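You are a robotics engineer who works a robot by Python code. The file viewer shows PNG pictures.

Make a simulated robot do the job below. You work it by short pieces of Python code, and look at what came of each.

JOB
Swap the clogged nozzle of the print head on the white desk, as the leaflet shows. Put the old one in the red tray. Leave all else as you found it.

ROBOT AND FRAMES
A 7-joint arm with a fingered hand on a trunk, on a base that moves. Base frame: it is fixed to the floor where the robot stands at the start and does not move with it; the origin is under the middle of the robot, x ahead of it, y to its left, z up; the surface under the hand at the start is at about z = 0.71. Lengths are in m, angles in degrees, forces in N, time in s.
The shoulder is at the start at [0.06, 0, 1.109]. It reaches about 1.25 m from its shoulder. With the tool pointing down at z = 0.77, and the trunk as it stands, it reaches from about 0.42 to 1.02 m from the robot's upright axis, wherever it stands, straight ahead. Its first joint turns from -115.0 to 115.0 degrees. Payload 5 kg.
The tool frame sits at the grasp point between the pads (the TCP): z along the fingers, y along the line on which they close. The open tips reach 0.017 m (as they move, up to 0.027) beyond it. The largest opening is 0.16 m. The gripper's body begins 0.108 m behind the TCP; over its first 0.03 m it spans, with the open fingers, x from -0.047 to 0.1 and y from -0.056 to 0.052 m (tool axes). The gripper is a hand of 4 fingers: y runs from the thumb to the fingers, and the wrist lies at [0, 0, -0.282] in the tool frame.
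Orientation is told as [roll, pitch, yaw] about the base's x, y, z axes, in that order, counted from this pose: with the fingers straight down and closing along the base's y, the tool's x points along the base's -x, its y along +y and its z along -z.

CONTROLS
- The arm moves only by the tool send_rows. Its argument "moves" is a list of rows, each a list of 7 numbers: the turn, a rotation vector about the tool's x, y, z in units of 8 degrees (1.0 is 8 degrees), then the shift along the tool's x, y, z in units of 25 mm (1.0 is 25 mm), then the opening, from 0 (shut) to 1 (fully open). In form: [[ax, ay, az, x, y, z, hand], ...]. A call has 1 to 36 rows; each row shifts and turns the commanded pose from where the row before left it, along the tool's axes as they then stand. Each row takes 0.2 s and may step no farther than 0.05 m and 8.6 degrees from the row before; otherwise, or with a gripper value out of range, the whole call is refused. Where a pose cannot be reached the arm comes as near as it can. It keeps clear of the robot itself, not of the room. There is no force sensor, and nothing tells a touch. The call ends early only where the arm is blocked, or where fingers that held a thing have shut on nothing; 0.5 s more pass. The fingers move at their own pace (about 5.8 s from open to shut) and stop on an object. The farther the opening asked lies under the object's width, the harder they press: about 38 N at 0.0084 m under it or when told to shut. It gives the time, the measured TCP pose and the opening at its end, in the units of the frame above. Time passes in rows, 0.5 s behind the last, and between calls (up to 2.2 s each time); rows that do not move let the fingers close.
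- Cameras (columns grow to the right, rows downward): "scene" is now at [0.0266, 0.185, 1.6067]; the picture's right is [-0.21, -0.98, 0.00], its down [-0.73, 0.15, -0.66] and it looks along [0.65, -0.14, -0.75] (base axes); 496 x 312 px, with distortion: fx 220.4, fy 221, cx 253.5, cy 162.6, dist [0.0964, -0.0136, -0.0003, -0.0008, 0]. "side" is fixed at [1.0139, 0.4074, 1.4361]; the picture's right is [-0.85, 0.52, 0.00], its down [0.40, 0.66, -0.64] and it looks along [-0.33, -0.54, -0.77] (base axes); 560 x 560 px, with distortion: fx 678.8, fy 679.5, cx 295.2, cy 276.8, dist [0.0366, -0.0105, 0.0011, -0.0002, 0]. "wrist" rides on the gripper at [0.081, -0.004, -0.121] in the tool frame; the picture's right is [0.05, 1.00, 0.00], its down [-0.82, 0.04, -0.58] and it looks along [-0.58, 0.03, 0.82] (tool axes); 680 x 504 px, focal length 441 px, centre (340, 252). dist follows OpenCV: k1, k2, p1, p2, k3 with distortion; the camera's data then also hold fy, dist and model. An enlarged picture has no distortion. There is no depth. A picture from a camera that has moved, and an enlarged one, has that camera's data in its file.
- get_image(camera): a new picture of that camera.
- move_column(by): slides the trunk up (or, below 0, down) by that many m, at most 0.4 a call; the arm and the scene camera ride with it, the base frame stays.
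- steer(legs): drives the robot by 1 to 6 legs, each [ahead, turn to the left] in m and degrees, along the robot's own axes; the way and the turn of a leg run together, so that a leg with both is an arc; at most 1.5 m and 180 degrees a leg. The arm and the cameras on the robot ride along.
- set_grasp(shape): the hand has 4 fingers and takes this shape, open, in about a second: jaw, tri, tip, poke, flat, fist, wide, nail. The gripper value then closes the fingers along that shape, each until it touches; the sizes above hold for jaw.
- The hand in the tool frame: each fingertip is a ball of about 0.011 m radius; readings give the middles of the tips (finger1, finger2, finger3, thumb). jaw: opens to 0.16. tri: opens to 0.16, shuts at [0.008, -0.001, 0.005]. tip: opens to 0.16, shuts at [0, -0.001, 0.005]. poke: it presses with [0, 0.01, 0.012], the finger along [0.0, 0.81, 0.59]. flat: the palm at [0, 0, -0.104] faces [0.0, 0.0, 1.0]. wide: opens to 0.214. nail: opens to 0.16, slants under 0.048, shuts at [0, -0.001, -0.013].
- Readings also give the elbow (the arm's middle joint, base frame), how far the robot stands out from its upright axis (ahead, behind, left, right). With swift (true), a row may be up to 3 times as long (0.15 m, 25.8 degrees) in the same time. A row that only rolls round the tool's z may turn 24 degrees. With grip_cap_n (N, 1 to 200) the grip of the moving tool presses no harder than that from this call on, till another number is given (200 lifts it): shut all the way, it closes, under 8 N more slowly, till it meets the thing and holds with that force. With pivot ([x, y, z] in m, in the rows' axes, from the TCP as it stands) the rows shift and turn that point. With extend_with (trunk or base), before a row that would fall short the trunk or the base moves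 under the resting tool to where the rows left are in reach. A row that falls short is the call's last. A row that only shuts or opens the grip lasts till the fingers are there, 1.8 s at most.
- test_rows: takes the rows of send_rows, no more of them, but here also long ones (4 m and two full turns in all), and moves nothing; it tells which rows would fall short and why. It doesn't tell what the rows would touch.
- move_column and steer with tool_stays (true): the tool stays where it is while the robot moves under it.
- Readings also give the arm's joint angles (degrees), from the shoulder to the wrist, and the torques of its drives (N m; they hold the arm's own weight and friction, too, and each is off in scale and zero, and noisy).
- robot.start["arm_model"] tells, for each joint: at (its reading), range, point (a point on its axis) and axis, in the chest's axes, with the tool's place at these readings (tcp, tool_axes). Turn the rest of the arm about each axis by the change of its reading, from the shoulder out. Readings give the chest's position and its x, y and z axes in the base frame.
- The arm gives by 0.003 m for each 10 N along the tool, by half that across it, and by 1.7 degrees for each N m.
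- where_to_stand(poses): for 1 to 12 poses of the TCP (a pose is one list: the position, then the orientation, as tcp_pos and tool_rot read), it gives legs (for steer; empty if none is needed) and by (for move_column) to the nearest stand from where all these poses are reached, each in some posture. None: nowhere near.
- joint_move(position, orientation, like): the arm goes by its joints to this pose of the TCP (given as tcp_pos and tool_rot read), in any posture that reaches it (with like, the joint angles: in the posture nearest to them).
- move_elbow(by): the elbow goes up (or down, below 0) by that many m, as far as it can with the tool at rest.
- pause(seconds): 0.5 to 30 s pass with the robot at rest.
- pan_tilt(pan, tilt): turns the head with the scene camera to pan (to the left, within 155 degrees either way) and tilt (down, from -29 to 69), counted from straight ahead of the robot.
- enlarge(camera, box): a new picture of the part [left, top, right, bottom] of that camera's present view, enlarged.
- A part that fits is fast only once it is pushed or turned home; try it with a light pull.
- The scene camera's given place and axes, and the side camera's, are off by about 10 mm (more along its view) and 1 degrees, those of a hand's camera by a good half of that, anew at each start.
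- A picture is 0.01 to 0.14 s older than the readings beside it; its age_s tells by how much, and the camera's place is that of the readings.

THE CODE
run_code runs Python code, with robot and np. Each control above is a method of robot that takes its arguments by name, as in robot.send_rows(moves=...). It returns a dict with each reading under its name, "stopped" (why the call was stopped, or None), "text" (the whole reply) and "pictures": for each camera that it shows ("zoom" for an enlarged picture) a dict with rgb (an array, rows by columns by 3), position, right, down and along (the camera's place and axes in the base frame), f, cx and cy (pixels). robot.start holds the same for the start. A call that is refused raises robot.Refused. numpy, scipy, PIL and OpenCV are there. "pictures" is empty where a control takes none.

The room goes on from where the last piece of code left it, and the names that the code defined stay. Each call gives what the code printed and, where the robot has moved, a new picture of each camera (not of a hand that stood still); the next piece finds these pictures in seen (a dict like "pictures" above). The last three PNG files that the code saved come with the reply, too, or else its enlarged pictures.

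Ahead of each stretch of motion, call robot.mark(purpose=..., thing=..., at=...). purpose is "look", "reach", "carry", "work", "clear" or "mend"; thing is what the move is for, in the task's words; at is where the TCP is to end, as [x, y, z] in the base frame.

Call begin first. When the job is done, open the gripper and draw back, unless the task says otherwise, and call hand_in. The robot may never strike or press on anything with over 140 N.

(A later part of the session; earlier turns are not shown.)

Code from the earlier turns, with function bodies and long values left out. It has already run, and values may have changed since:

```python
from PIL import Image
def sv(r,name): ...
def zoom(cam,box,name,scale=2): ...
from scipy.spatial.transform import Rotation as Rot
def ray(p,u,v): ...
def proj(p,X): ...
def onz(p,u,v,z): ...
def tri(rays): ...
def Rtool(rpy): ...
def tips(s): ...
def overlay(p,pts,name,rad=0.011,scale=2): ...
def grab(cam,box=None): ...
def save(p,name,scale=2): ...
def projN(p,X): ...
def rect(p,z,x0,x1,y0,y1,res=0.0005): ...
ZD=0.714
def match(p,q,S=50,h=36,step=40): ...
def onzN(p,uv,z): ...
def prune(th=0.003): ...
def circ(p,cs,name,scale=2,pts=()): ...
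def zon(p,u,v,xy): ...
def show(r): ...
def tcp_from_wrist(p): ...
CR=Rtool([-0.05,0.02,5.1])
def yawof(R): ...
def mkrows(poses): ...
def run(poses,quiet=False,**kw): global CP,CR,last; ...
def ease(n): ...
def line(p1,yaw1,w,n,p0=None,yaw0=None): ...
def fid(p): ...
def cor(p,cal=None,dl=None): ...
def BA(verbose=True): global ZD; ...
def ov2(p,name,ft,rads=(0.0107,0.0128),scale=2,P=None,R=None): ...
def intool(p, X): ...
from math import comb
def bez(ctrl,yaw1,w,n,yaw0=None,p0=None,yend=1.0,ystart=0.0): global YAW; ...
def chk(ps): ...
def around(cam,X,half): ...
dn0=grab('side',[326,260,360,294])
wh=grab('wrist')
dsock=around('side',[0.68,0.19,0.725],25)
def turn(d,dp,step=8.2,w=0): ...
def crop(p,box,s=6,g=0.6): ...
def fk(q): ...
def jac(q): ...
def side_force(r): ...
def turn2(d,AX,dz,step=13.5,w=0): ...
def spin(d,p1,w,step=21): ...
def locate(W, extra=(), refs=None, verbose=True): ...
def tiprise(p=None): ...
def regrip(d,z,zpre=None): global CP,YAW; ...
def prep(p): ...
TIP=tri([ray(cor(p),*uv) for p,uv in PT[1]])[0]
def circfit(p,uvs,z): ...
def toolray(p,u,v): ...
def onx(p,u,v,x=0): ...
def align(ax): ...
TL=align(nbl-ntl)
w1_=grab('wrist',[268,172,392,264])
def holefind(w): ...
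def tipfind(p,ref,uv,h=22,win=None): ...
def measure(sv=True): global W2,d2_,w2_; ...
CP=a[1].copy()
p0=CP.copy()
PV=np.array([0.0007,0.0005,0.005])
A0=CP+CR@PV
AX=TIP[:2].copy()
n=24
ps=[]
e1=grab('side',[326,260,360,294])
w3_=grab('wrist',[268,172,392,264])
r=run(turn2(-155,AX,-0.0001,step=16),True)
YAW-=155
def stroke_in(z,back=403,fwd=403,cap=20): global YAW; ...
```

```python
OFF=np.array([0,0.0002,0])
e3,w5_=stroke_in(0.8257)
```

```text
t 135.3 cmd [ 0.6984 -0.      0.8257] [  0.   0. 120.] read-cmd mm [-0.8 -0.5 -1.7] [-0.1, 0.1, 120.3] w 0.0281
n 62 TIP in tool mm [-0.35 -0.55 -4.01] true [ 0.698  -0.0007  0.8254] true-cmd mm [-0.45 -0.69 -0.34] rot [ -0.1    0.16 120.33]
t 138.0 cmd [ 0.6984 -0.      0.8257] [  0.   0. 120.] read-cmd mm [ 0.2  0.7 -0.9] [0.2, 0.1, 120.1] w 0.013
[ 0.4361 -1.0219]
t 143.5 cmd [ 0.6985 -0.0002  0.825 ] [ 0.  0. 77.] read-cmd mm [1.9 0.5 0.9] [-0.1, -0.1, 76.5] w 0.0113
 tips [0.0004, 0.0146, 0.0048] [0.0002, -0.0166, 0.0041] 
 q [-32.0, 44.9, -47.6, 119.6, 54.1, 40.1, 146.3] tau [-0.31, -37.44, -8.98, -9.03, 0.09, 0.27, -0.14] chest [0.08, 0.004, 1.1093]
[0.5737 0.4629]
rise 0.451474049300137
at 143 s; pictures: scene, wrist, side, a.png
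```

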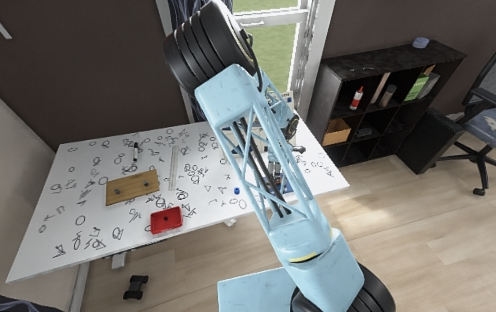

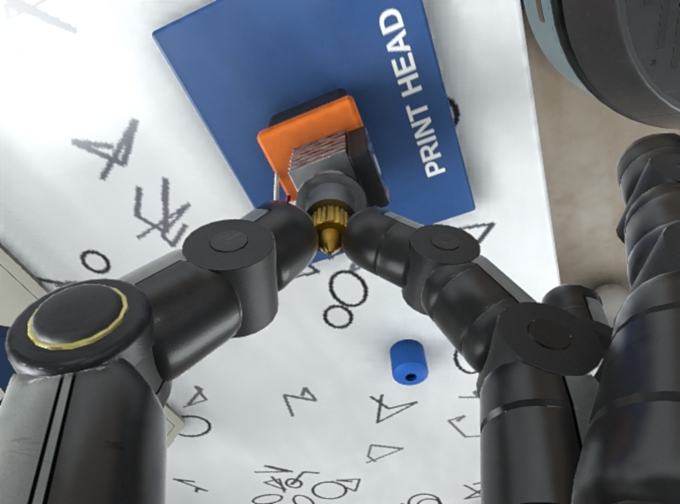

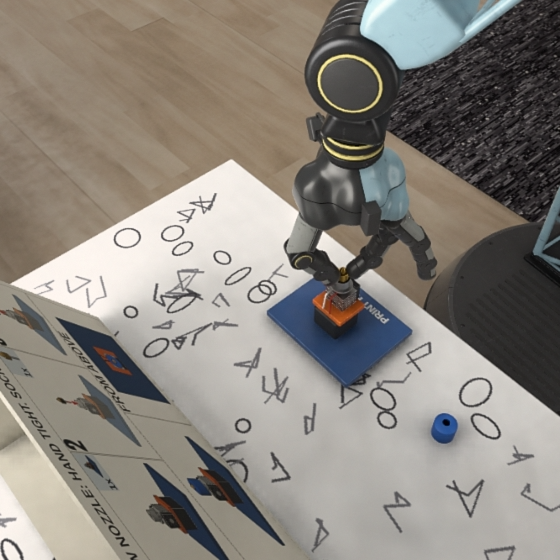

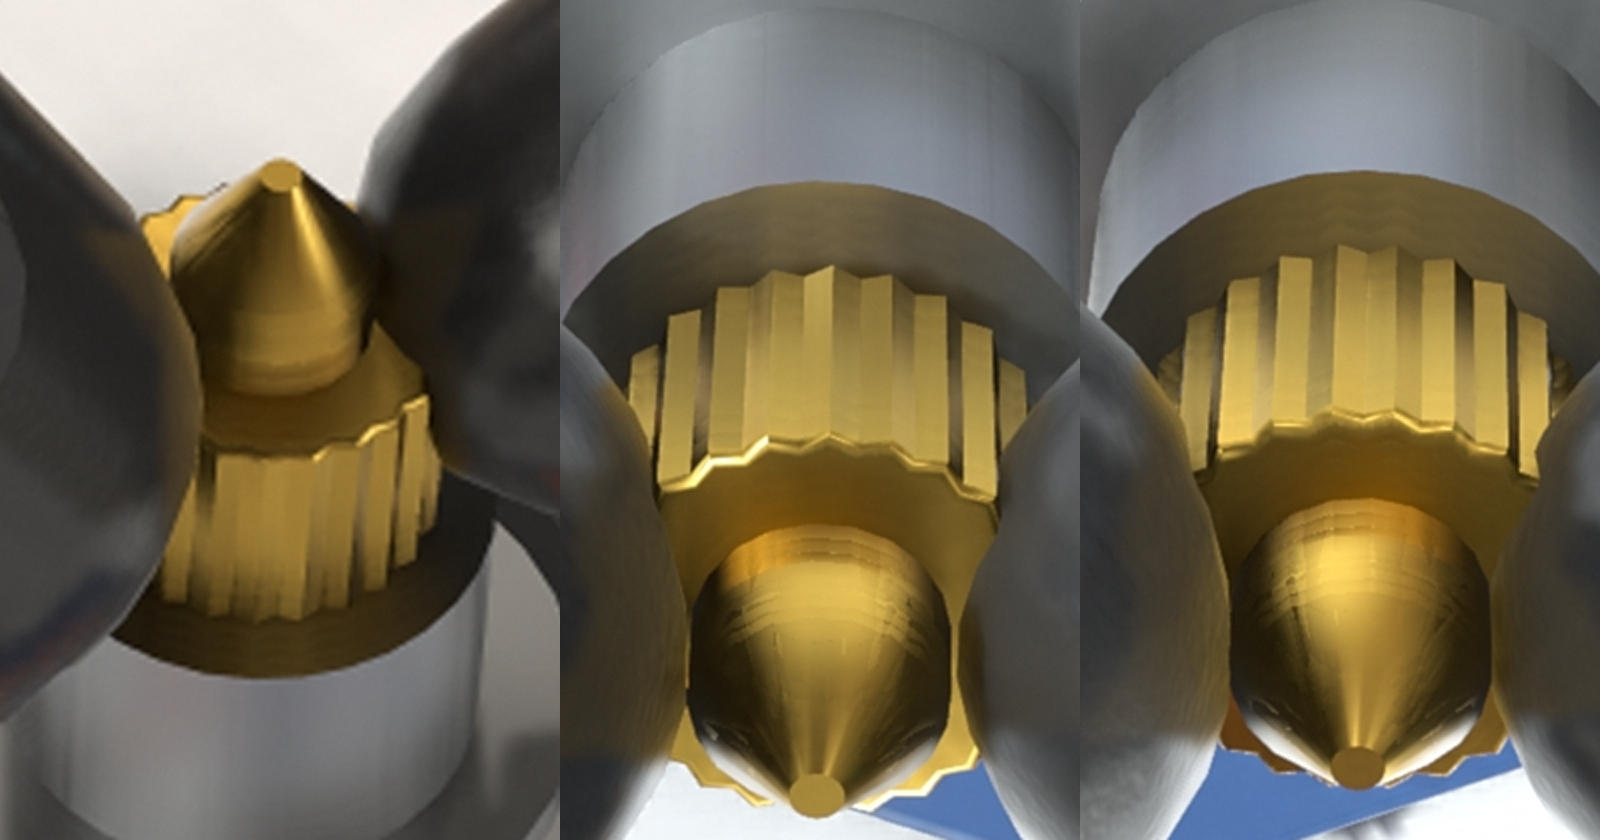

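```python
e4,w6_=stroke_in(0.8252,back=395,fwd=240,cap=28)
```

```text
t 149.9 cmd [ 0.6984 -0.      0.8252] [  0.   0. 112.] read-cmd mm [1.8 0.1 0.9] [0.1, 0.1, 111.7] w 0.0275
n 84 TIP in tool mm [-0.76  0.61 -3.19] true [ 0.6991 -0.0006  0.8262] true-cmd mm [ 0.67 -0.56  0.98] rot [ -0.04   0.17 111.61]
t 151.7 cmd [ 0.6984 -0.      0.8252] [  0.   0. 112.] read-cmd mm [ 1.6  1.8 -1.9] [0.1, 0.1, 111.7] w 0.0125
[-2.1504 -1.7516]
t 155.2 cmd [0.6981 0.     0.8248] [   0.    0. -128.] read-cmd mm [-0.9  0.2 -0.6] [0.1, 0.2, -128.5] w 0.0118
 tips [0.0001, 0.0146, 0.0052] [0.0, -0.0149, 0.002] 
 q [-3.7, 34.4, -11.8, 120.0, 15.0, 26.8, 24.1] tau [-0.89, -36.36, 0.62, -8.21, 0.56, 0.58, -0.2] chest [0.0798, 0.004, 1.1088]
[0.1976 4.2669]
rise -0.017341756472190797
at 155 s; pictures: scene, wrist, side, a.png
```

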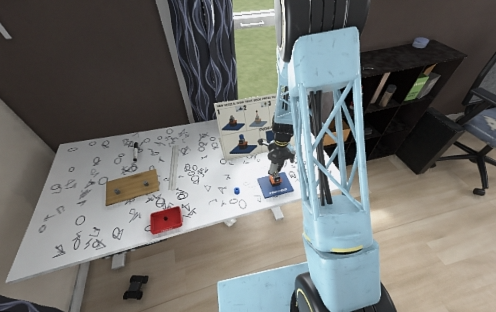

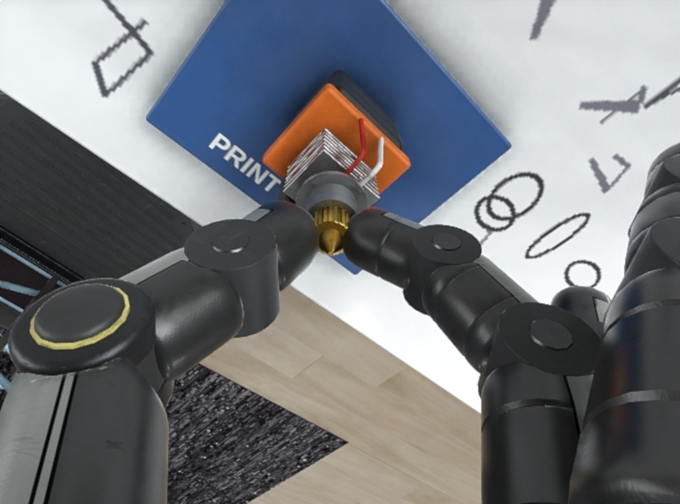

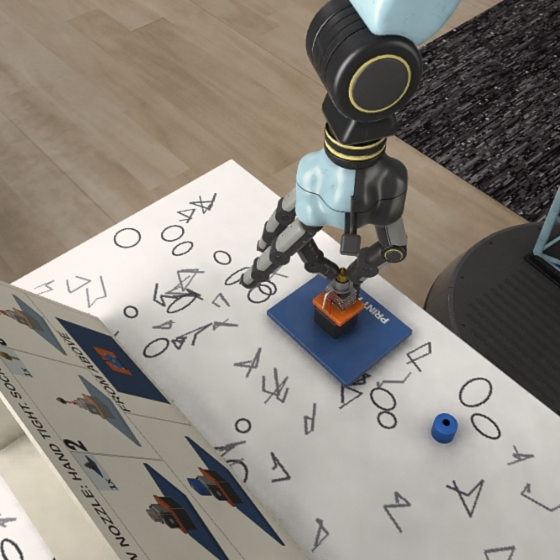

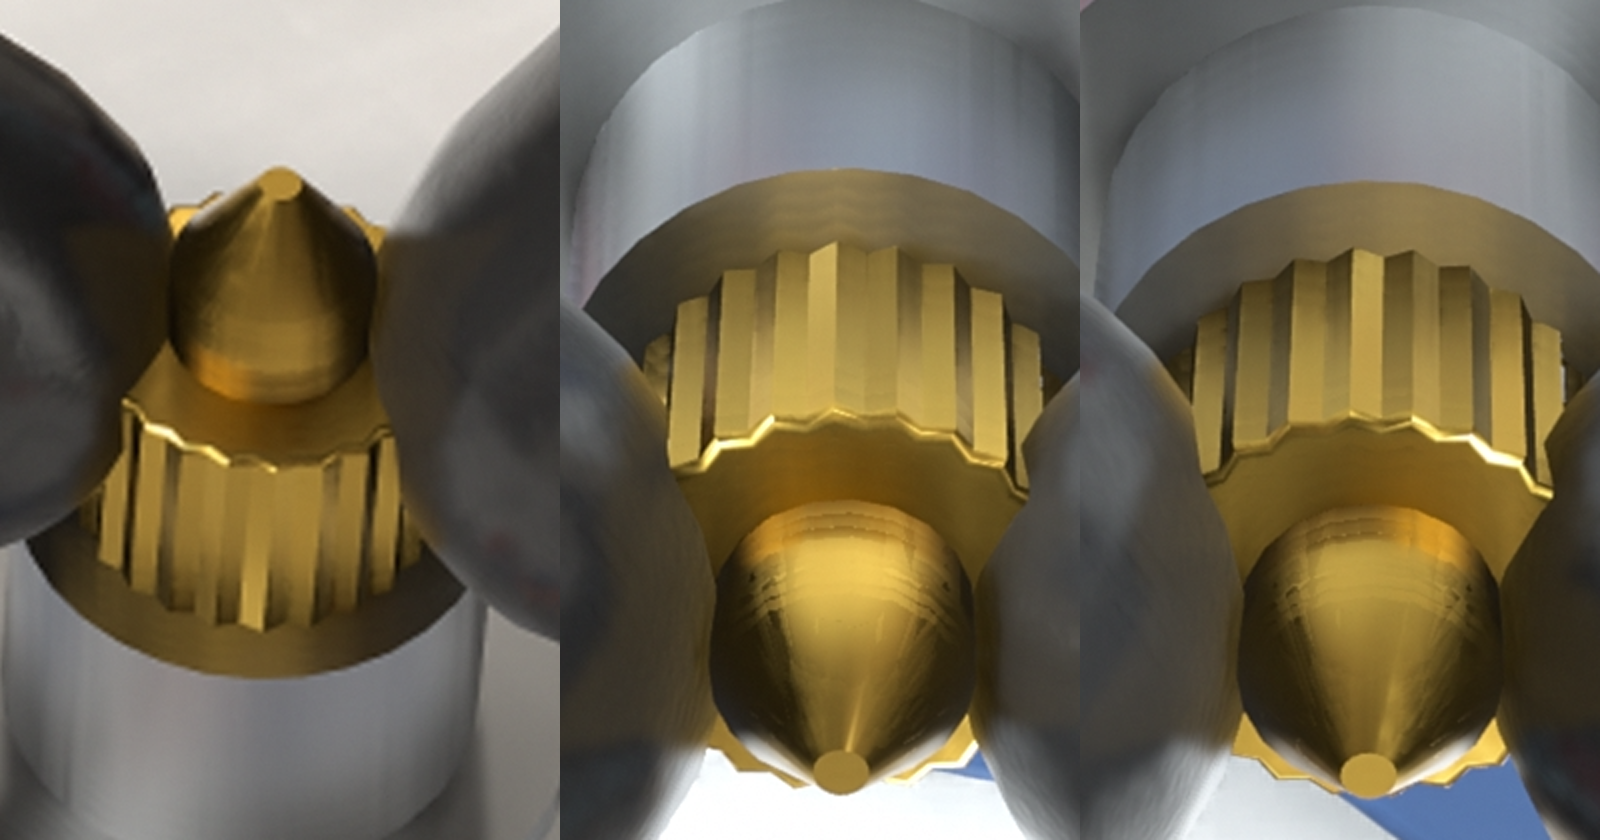

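```python
HS=[(e4,w6_)]
def tighten(d,**kw):
    global YAW
    r=run(turn2(-d,AX+[0,-0.0003],0,step=6),True,**kw);YAW-=d;print(side_force(r),'tau7',r['joint torques'][6],'q7',r['joint angles'][6])
    e=grab('side',[326,260,360,294]);print('rise',tiprise(e));w=grab('wrist',[268,172,392,264]);HS.append((e,w))
    Image.fromarray(np.vstack([np.hstack([crop(e,(140,100,420,400),2,1) for e,w in HS[-3:]]),np.hstack([crop(w,(200,130,480,470),2,1) for e,w in HS[-3:]])])).save('a.png')
robot.mark(purpose='work',thing='new nozzle: turn it hand tight',at=CP.tolist())
tighten(35)
```

```text
t 156.7 cmd [ 0.6982 -0.0002  0.8248] [   0.    0. -163.] read-cmd mm [-0.3  1.3 -1.4] [0.1, -0.2, -162.9] w 0.0114
[2.4001 2.6999] tau7 -0.23 q7 50.1
rise 2.2217577108881463
at 157 s; pictures: scene, wrist, side, a.png
```

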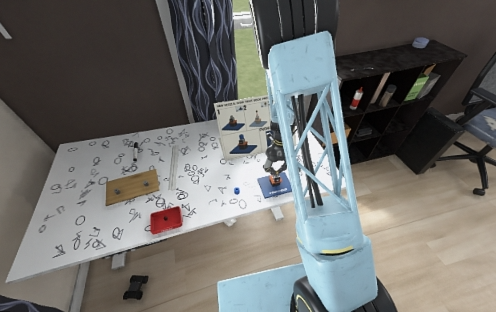

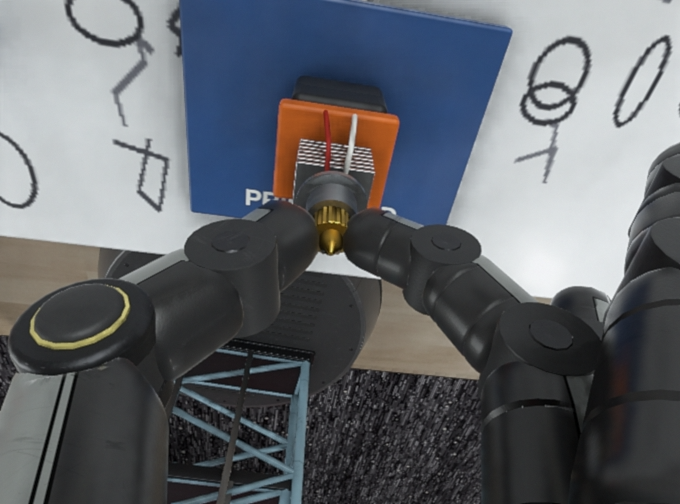

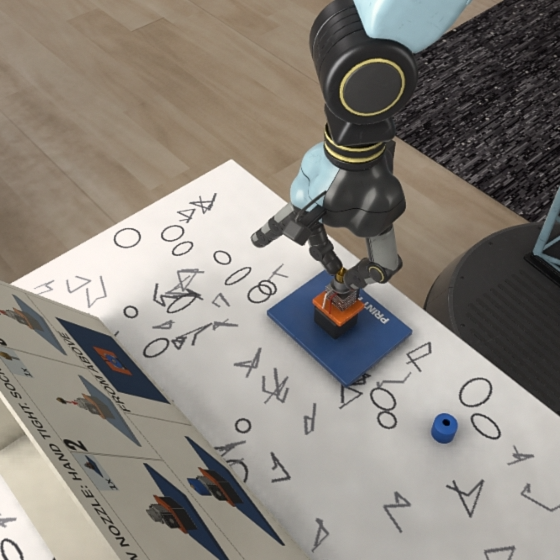

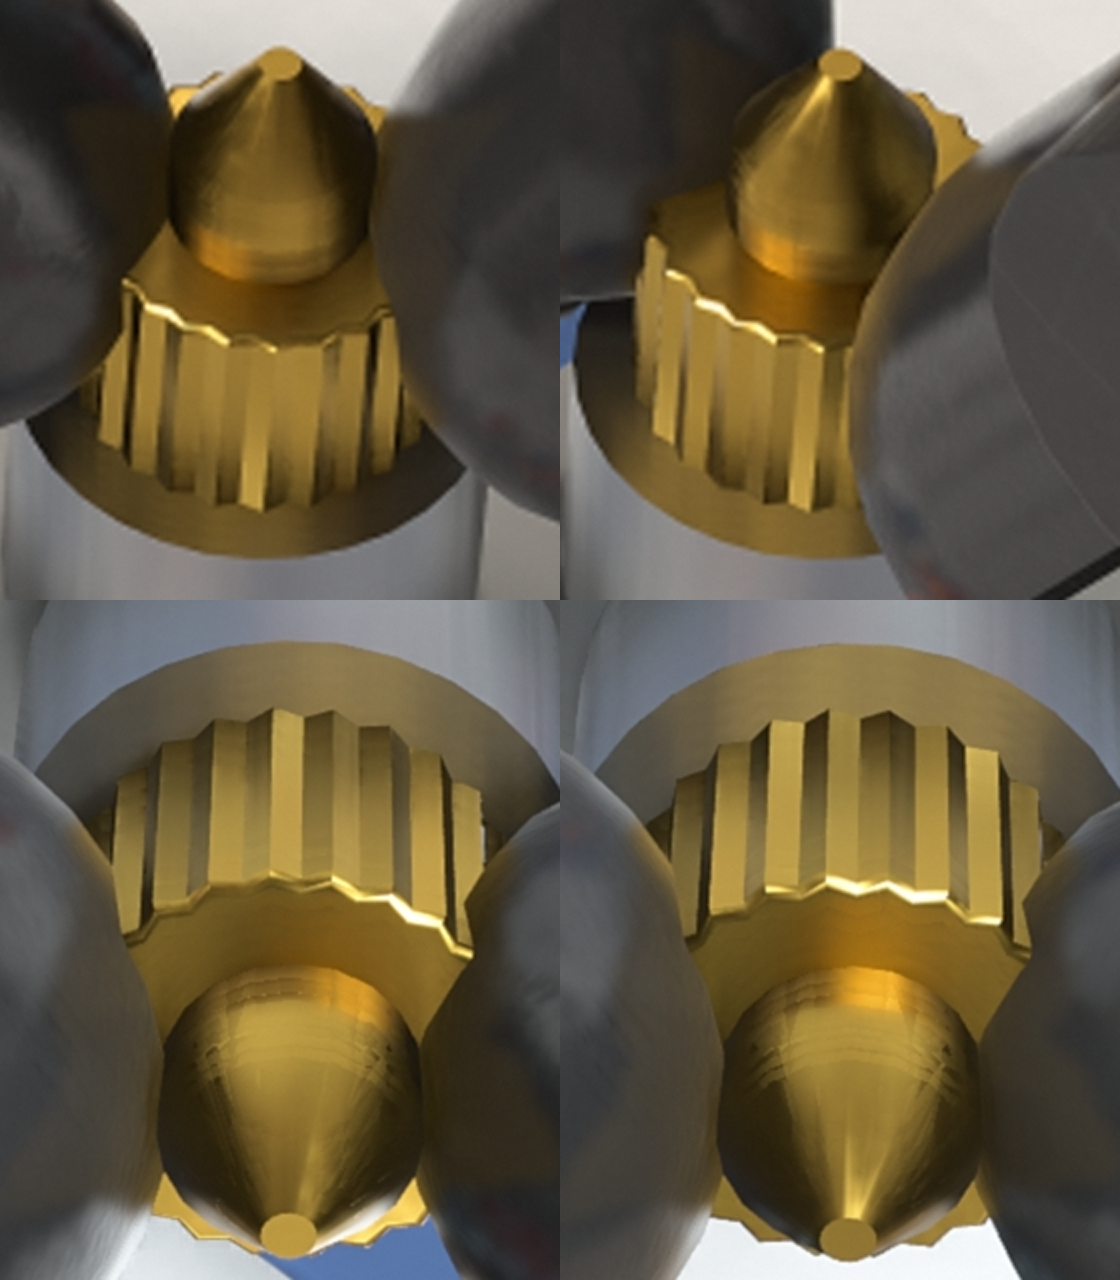

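```python
tighten(22)
```

```text
t 157.8 cmd [ 0.6983 -0.0002  0.8248] [  0.   0. 175.] read-cmd mm [-1.5  1.7 -1.4] [0.1, 0.1, 174.9] w 0.0116
[0.6847 3.9023] tau7 -0.3 q7 66.7
rise 4.113015607580825
at 158 s; pictures: scene, wrist, side, a.png
```

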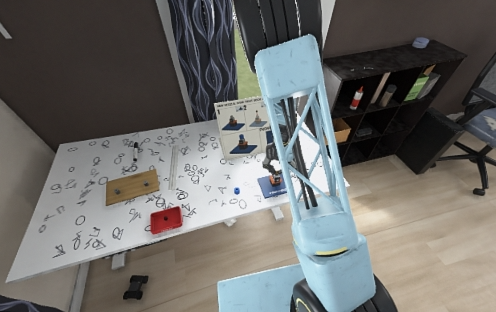

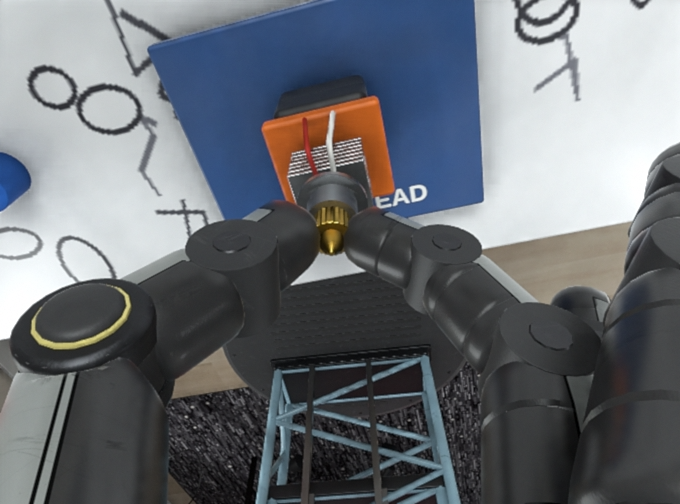

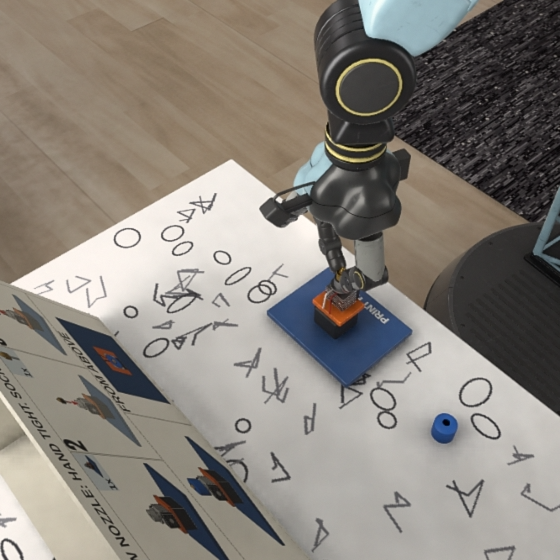

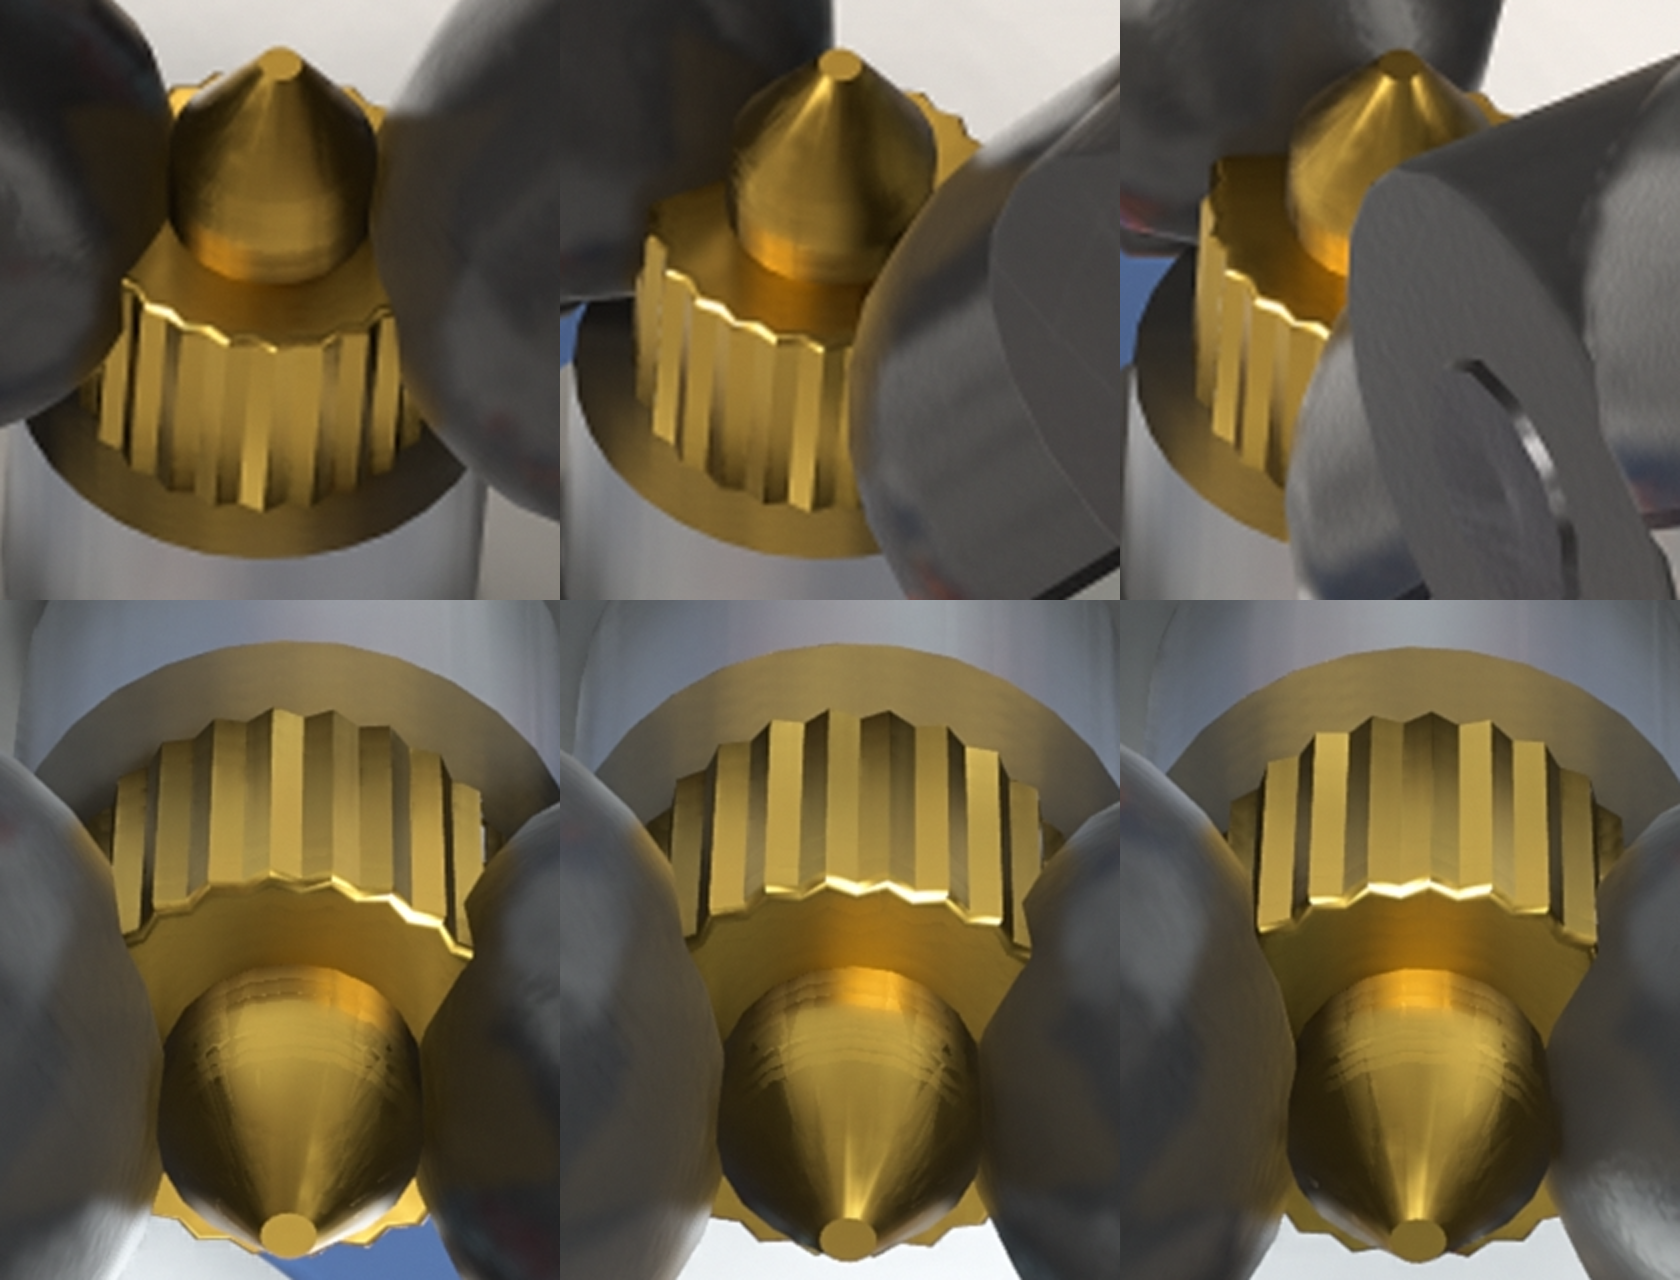

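```python
tighten(10,grip_cap_n=33)
def phase(w):
    # knurl angle (mod 15 deg) in the base frame, from the wrist picture
    q=cor(w,None,{});img=w['rgb'].astype(np.float32);g=img.mean(-1)
    uv,c=tipfind(w,w1_,(674.5/2,896/2),win=1);X=onz(q,*uv,TIP[2])
    from scipy.ndimage import map_coordinates as mc
    az=np.arctan2(*(q['position']-X)[[1,0]]);t=az+np.radians(np.linspace(-37.5,37.5,600,endpoint=False));s=0
    for dz in np.linspace(0.011,0.017,10):
        P=X+np.stack([0.007*np.cos(t),0.007*np.sin(t),-dz+0*t],-1);s=s+mc(g,projN(q,P)[:,::-1].T,order=1)
    e=np.abs(np.gradient(s));return round(np.degrees(np.angle((e*np.exp(48j*t)).sum()))/48%7.5,2),round(float(c),2)
print([phase(w) for e,w in HS])
```

```text
t 159.1 cmd [ 0.6983 -0.0002  0.8248] [  0.   0. 165.] read-cmd mm [-1.3  1.7 -1. ] [0.2, 0.2, 165.3] w 0.0116
[-1.1484  1.362 ] tau7 -0.11 q7 74.4
rise 12.451505016722408
[(np.float64(0.52), 0.89), (np.float64(4.68), 0.94), (np.float64(3.1), 0.94), (np.float64(2.01), 0.95)]
at 159 s; pictures: scene, wrist, side, a.png
```

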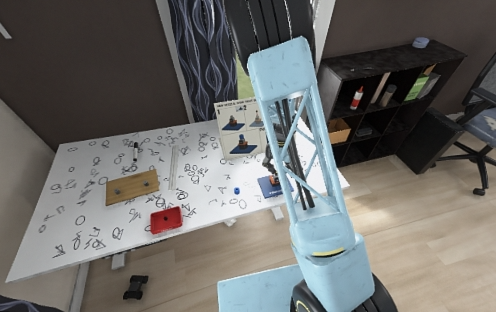

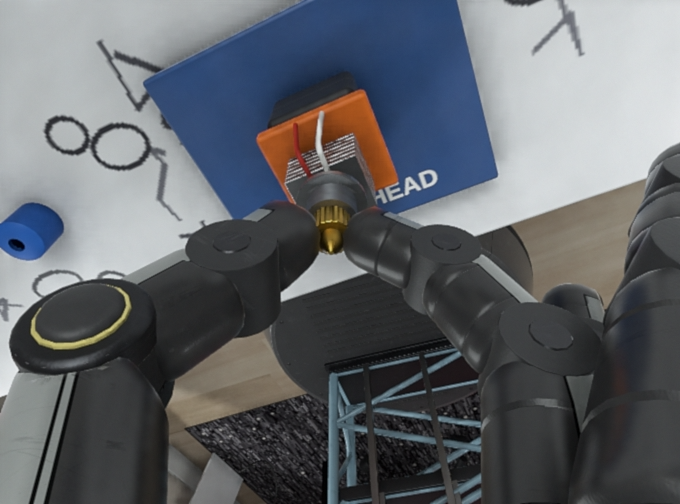

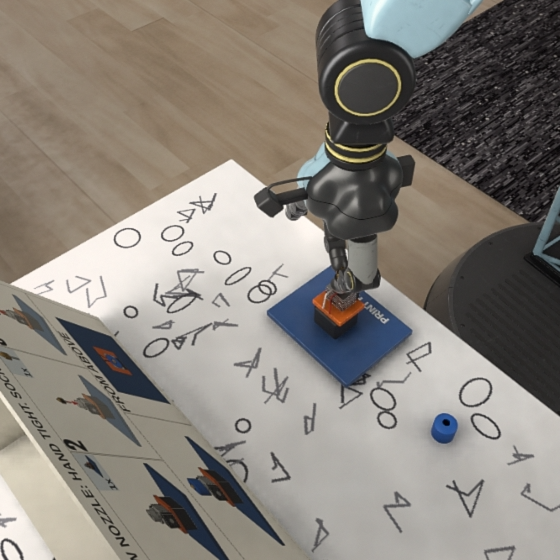

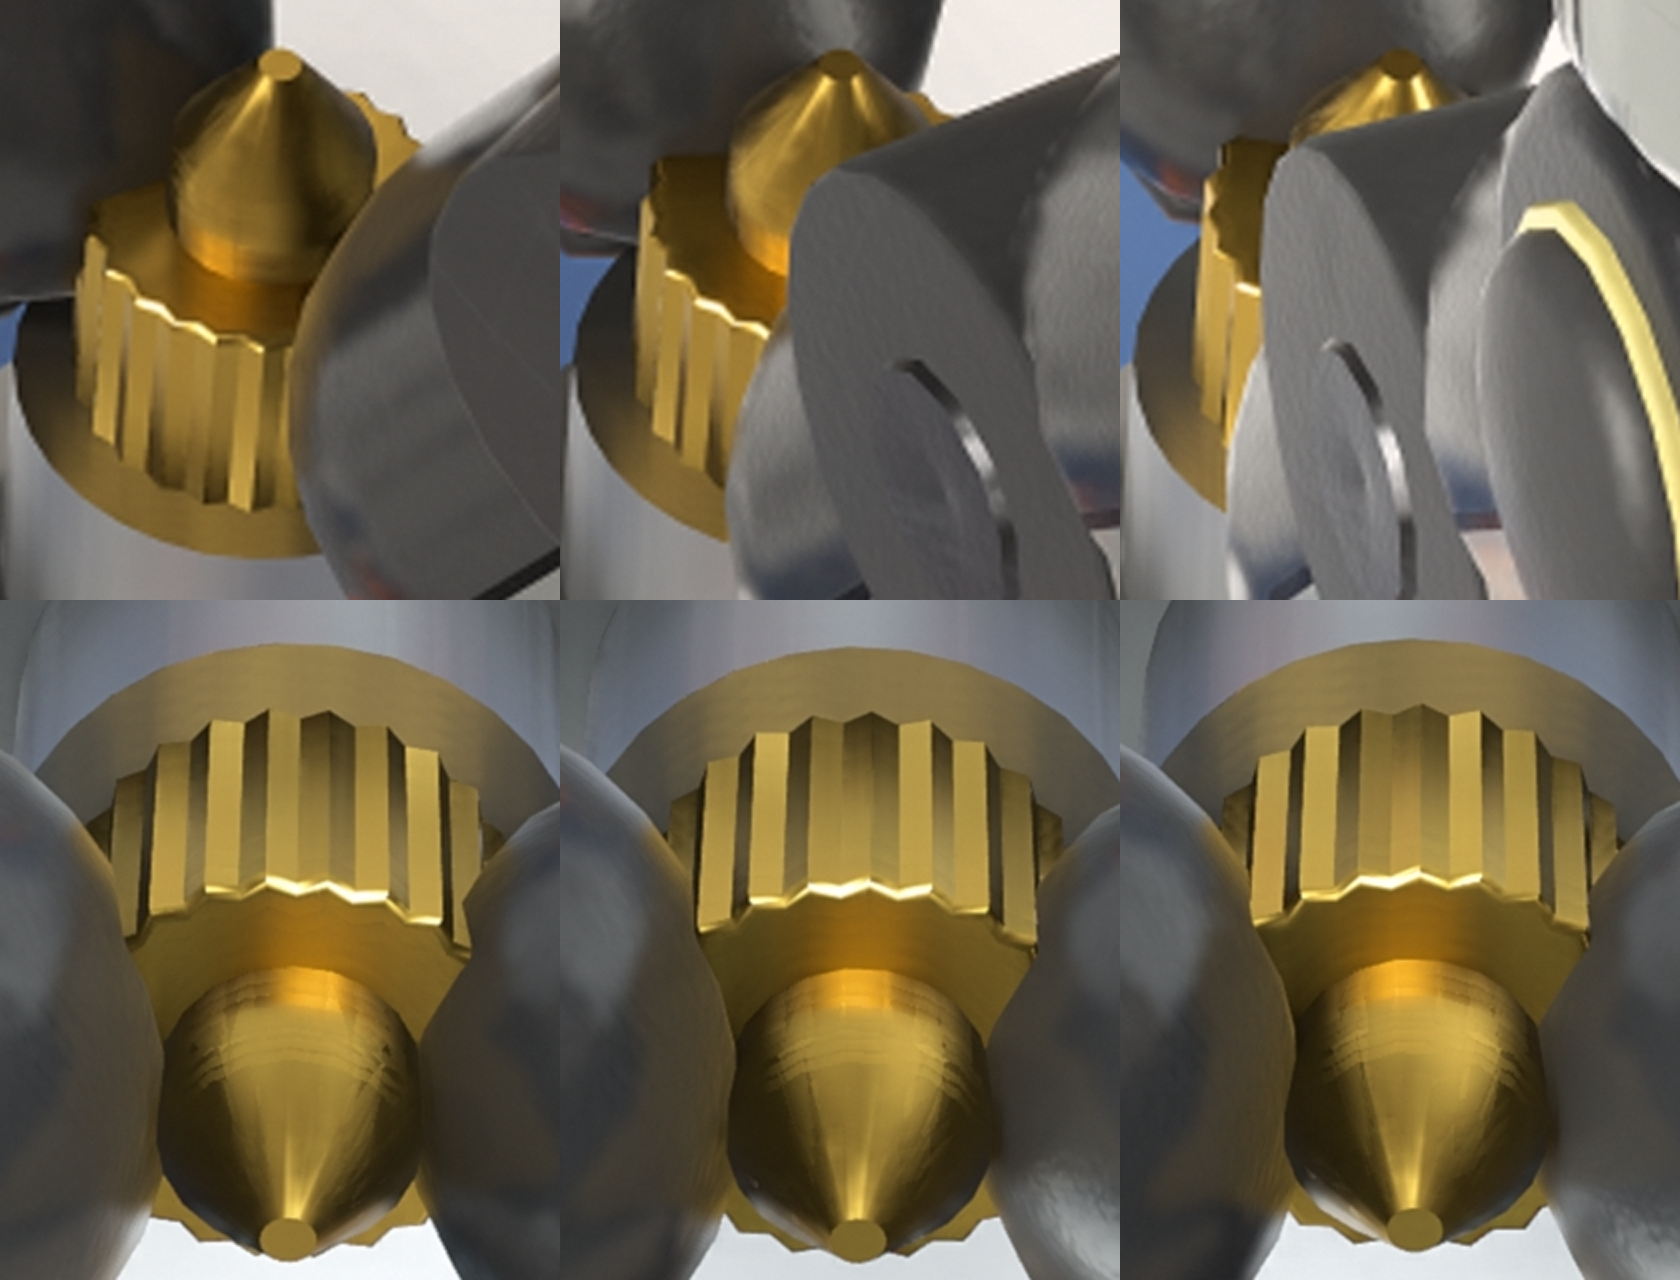

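```python
tighten(12)
```

```text
t 159.9 cmd [ 0.6984 -0.0002  0.8248] [  0.   0. 153.] read-cmd mm [-0.5  2.4 -0.5] [0.0, -0.1, 152.7] w 0.0116
[ 2.7298 -0.5757] tau7 -0.33 q7 83.8
rise 12.272389446302489
at 160 s; pictures: scene, wrist, side, a.png
```

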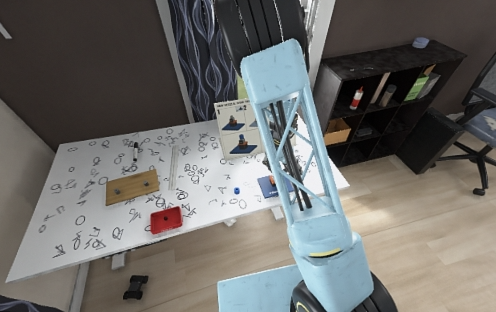

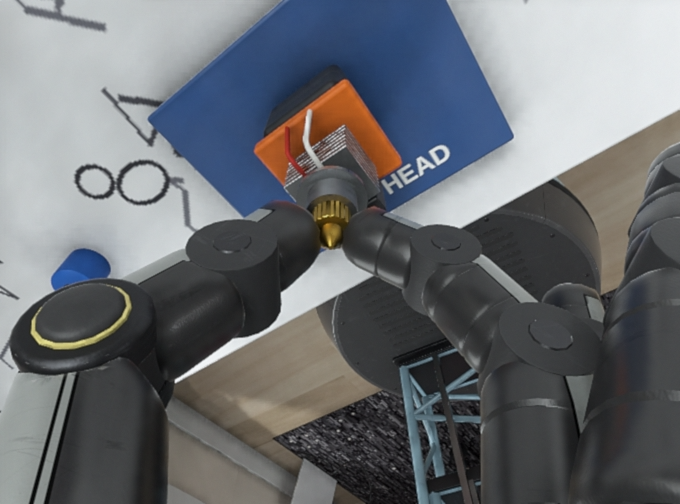

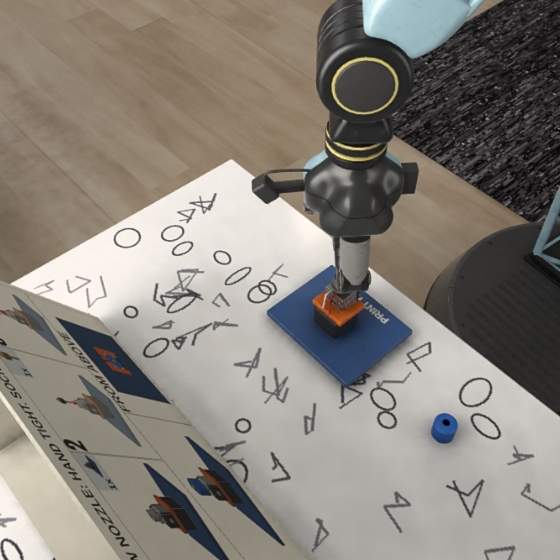

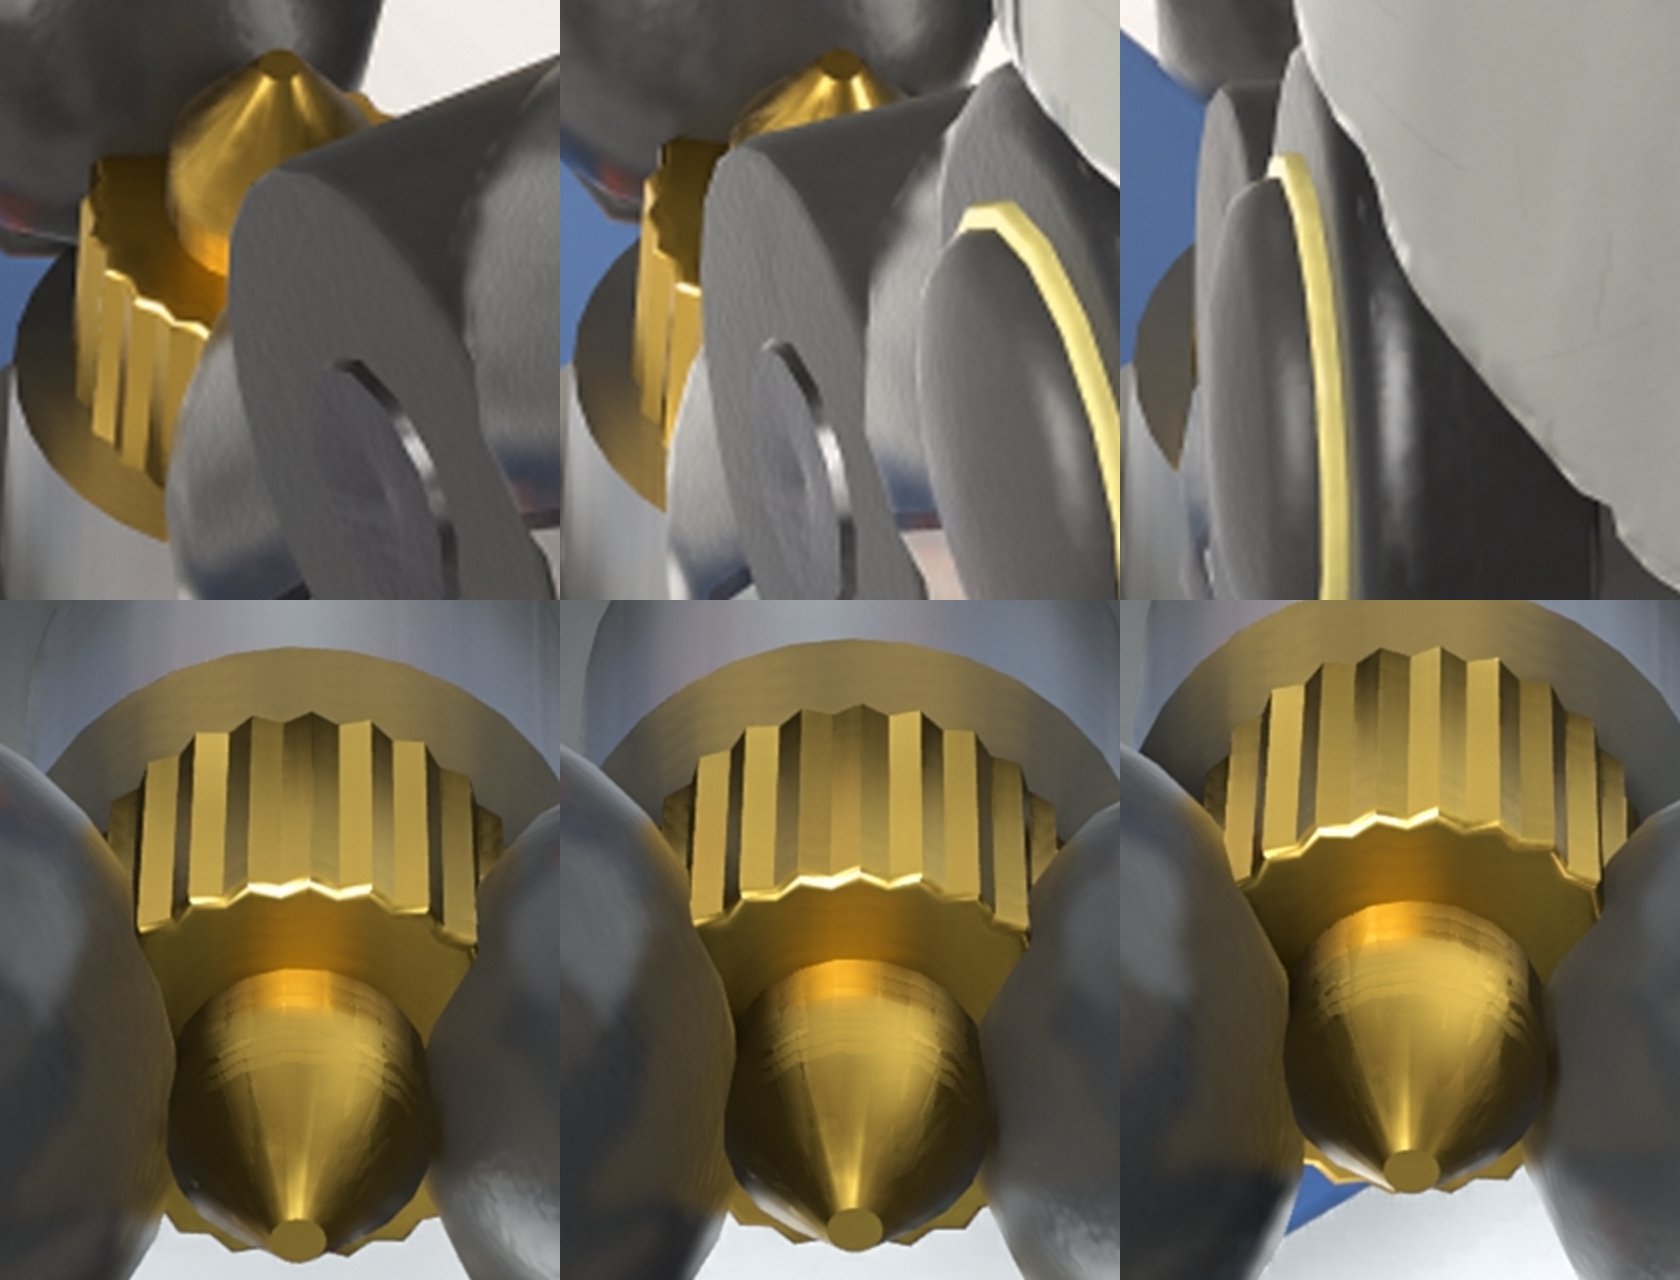

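```python
SK=onz(cor(dsock),306.5,206.5,ZD+0.0252);print(SK,tri([ray(cor(dsock),306.5,206.5),ray(cor(wh),324,199.5)]))
robot.mark(purpose='clear',thing='new nozzle',at=[0.698,0,0.86])
r=run([(CP.copy(),CR,0.03)],True)
a=locate(grab('wrist'));CP=a[1].copy();p0=CP.copy()
HV=np.r_[SK[:2],0.765]
ps=[(p0+[0,0,z],CR,0.046) for z in (0.004,0.014,0.028)]
C=[p0+[0,0,0.028],p0+[0,0,0.085],HV+[0,0,0.16],HV];n=14
for i in range(n):
    t=(i+1)/n;s=1-(1-t)**1.5
    ps.append((sum(comb(3,j)*s**j*(1-s)**(3-j)*C[j] for j in range(4)),Rtool([0,0,YAW+(-108-YAW)*min(1,(i+1)/12)]),0.046))
chk(ps)
print(np.array([np.r_[p,p+R@[-0.03,0.122,0.0],p+R@[0.03,0.122,0]] for p,R,w in ps]))
ps_next=ps
```

```text
[0.6785 0.189  0.7359] (array([0.6788, 0.1891, 0.7364]), [np.float64(6.157328518583475e-05), np.float64(6.157328518581083e-05)])
t 162.3 cmd [ 0.6984 -0.0002  0.8248] [  0.   0. 153.] read-cmd mm [-0.2  1.  -0.5] [0.0, 0.0, 152.8] w 0.031
n 12 TIP in tool mm [ 1.26  0.41 -4.24] true [0.6973 0.0008 0.8251] true-cmd mm [-1.01  1.07  0.36] rot [ -0.21   0.15 152.85]
rows 17 max turn 8.250000000000027 max step 24.667382296190603
every row is in reach
fingertips at the last pose, as now bent (base frame): [[0.807, 0.179, 0.779], [0.704, 0.181, 0.758], [0.789, 0.122, 0.779], [0.653, 0.198, 0.76]]
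[[ 0.6973  0.0008  0.8291  0.6152 -0.0942  0.8291  0.6687 -0.1215  0.8291]
 [ 0.6973  0.0008  0.8391  0.6152 -0.0942  0.8391  0.6687 -0.1215  0.8391]
 [ 0.6973  0.0008  0.8531  0.6152 -0.0942  0.8531  0.6687 -0.1215  0.8531]
 [ 0.6968  0.0066  0.8696  0.6291 -0.0992  0.8696  0.686  -0.1185  0.8696]
 [ 0.6953  0.0216  0.8819  0.6435 -0.0929  0.8819  0.7025 -0.1038  0.8819]
 [ 0.6932  0.0423  0.8897  0.6584 -0.0784  0.8897  0.7184 -0.0808  0.8897]
 [ 0.6908  0.0661  0.8928  0.6737 -0.0584  0.8928  0.7334 -0.0521  0.8928]
 [ 0.6884  0.0906  0.8912  0.6893 -0.035   0.8912  0.7475 -0.0203  0.8912]
 [ 0.686   0.114   0.8851  0.705  -0.0102  0.8851  0.7604  0.0128  0.8851]
 [ 0.6839  0.1351  0.875   0.7205  0.0149  0.875   0.7721  0.0456  0.875 ]
 [ 0.6821  0.1529  0.8613  0.7356  0.0392  0.8613  0.7822  0.077   0.8613]
 [ 0.6807  0.167   0.8448  0.75    0.0621  0.8448  0.7907  0.1062  0.8448]
 [ 0.6797  0.1772  0.8265  0.7633  0.0834  0.8265  0.7973  0.1328  0.8265]
 [ 0.6791  0.1839  0.8076  0.7752  0.103   0.8076  0.8017  0.1568  0.8076]
 [ 0.6787  0.1875  0.7894  0.7855  0.1212  0.7894  0.804   0.1783  0.7894]
 [ 0.6786  0.1888  0.774   0.7853  0.1226  0.774   0.8039  0.1797  0.774 ]
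 [ 0.6785  0.189   0.765   0.7853  0.1228  0.765   0.8038  0.1799  0.765 ]]
at 162 s; pictures: scene, wrist, side
```

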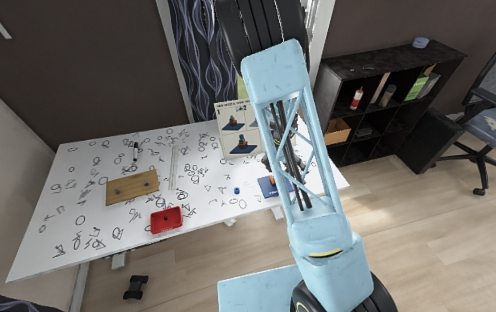

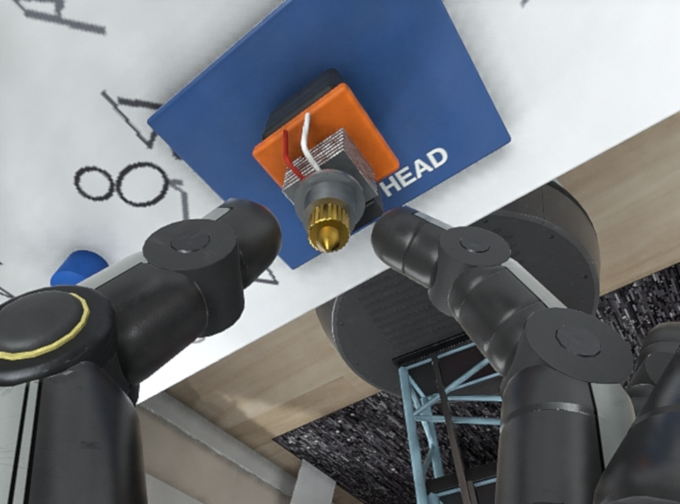

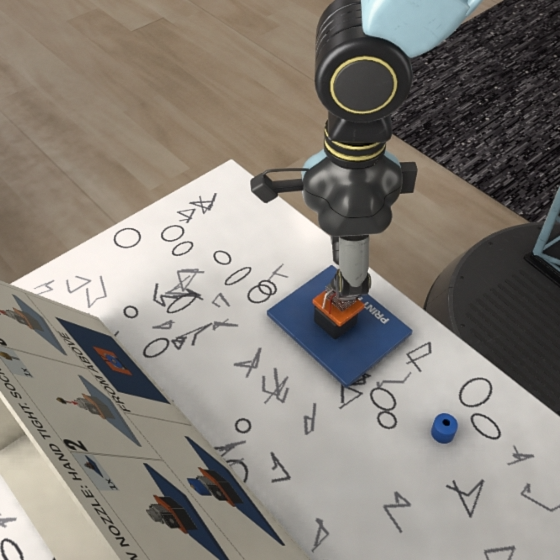

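```python
GS=np.r_[SK[:2],0.7308]
ps=[(p0+[0,0,z],CR,0.046) for z in (0.004,0.014,0.028)]
C=[p0+[0,0,0.028],p0+[0,0,0.085],GS+[0,0,0.21],GS+[0,0,0.09],GS];n=17
for i in range(n):
    t=(i+1)/n;s=1-(1-t)**1.6
    ps.append((sum(comb(4,j)*s**j*(1-s)**(4-j)*C[j] for j in range(5)),Rtool([0,0,YAW+(-108-YAW)*min(1,(i+1)/12)]),0.046))
chk(ps)
F=np.array([[p+R@[x,0.122,0.0] for x in (-0.03,0.03)] for p,R,w in ps[3:]]).reshape(-1,3)
cl=np.sqrt(((F[:,:2]-TIP[:2])**2).sum(1)+np.maximum(0,F[:,2]-TIP[2])**2).min();print('idle finger clearance',cl)
assert cl>0.035
robot.mark(purpose='reach',thing='sock',at=GS.tolist())
r=run(ps);YAW=-108
Ws=grab('wrist');a=locate(Ws);print(intool(Ws,SK)[0]*1e3)
ws_=grab('wrist',[220,150,440,313]);save(ws_,'b.png',2);print(proj(cor(ws_),SK)*2)
e5=grab('side',[326,260,360,294]);print('rise',tiprise(e5))
Image.fromarray(np.hstack([crop(dn0,(140,100,400,400),3),crop(e5,(140,100,400,400),3,1)])).save('a.png')
```

```text
rows 20 max turn 8.250000000000027 max step 27.39752804669408
every row is in reach
fingertips at the last pose, as now bent (base frame): [[0.807, 0.179, 0.745], [0.704, 0.181, 0.724], [0.789, 0.122, 0.745], [0.653, 0.198, 0.726]]
idle finger clearance 0.05512763907073411
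t 166.7 cmd [0.6785 0.189  0.7308] [   0.    0. -108.] read-cmd mm [ 1.2 -0.5 -0.6] [-0.1, -0.3, -108.0] w 0.0465
 tips [-0.0003, 0.0337, 0.0066] [-0.0001, -0.0358, 0.0032] 
 q [-18.7, 44.8, -6.3, 116.8, 13.0, 19.2, 25.0] tau [0.35, -40.04, -0.09, -6.22, -0.02, 0.15, -0.12] chest [0.0804, 0.0047, 1.1088]
n 22 TIP in tool mm [-174.3    76.54  -98.51] true [0.6796 0.1891 0.7305] true-cmd mm [ 1.04  0.11 -0.32] rot [  -0.01   -0.13 -108.1 ]
[-0.4399 -0.9581 -5.4084]
[639.5036 658.2357]
rise -0.11336164242856953
at 167 s; pictures: scene, wrist, side, b.png, a.png
```

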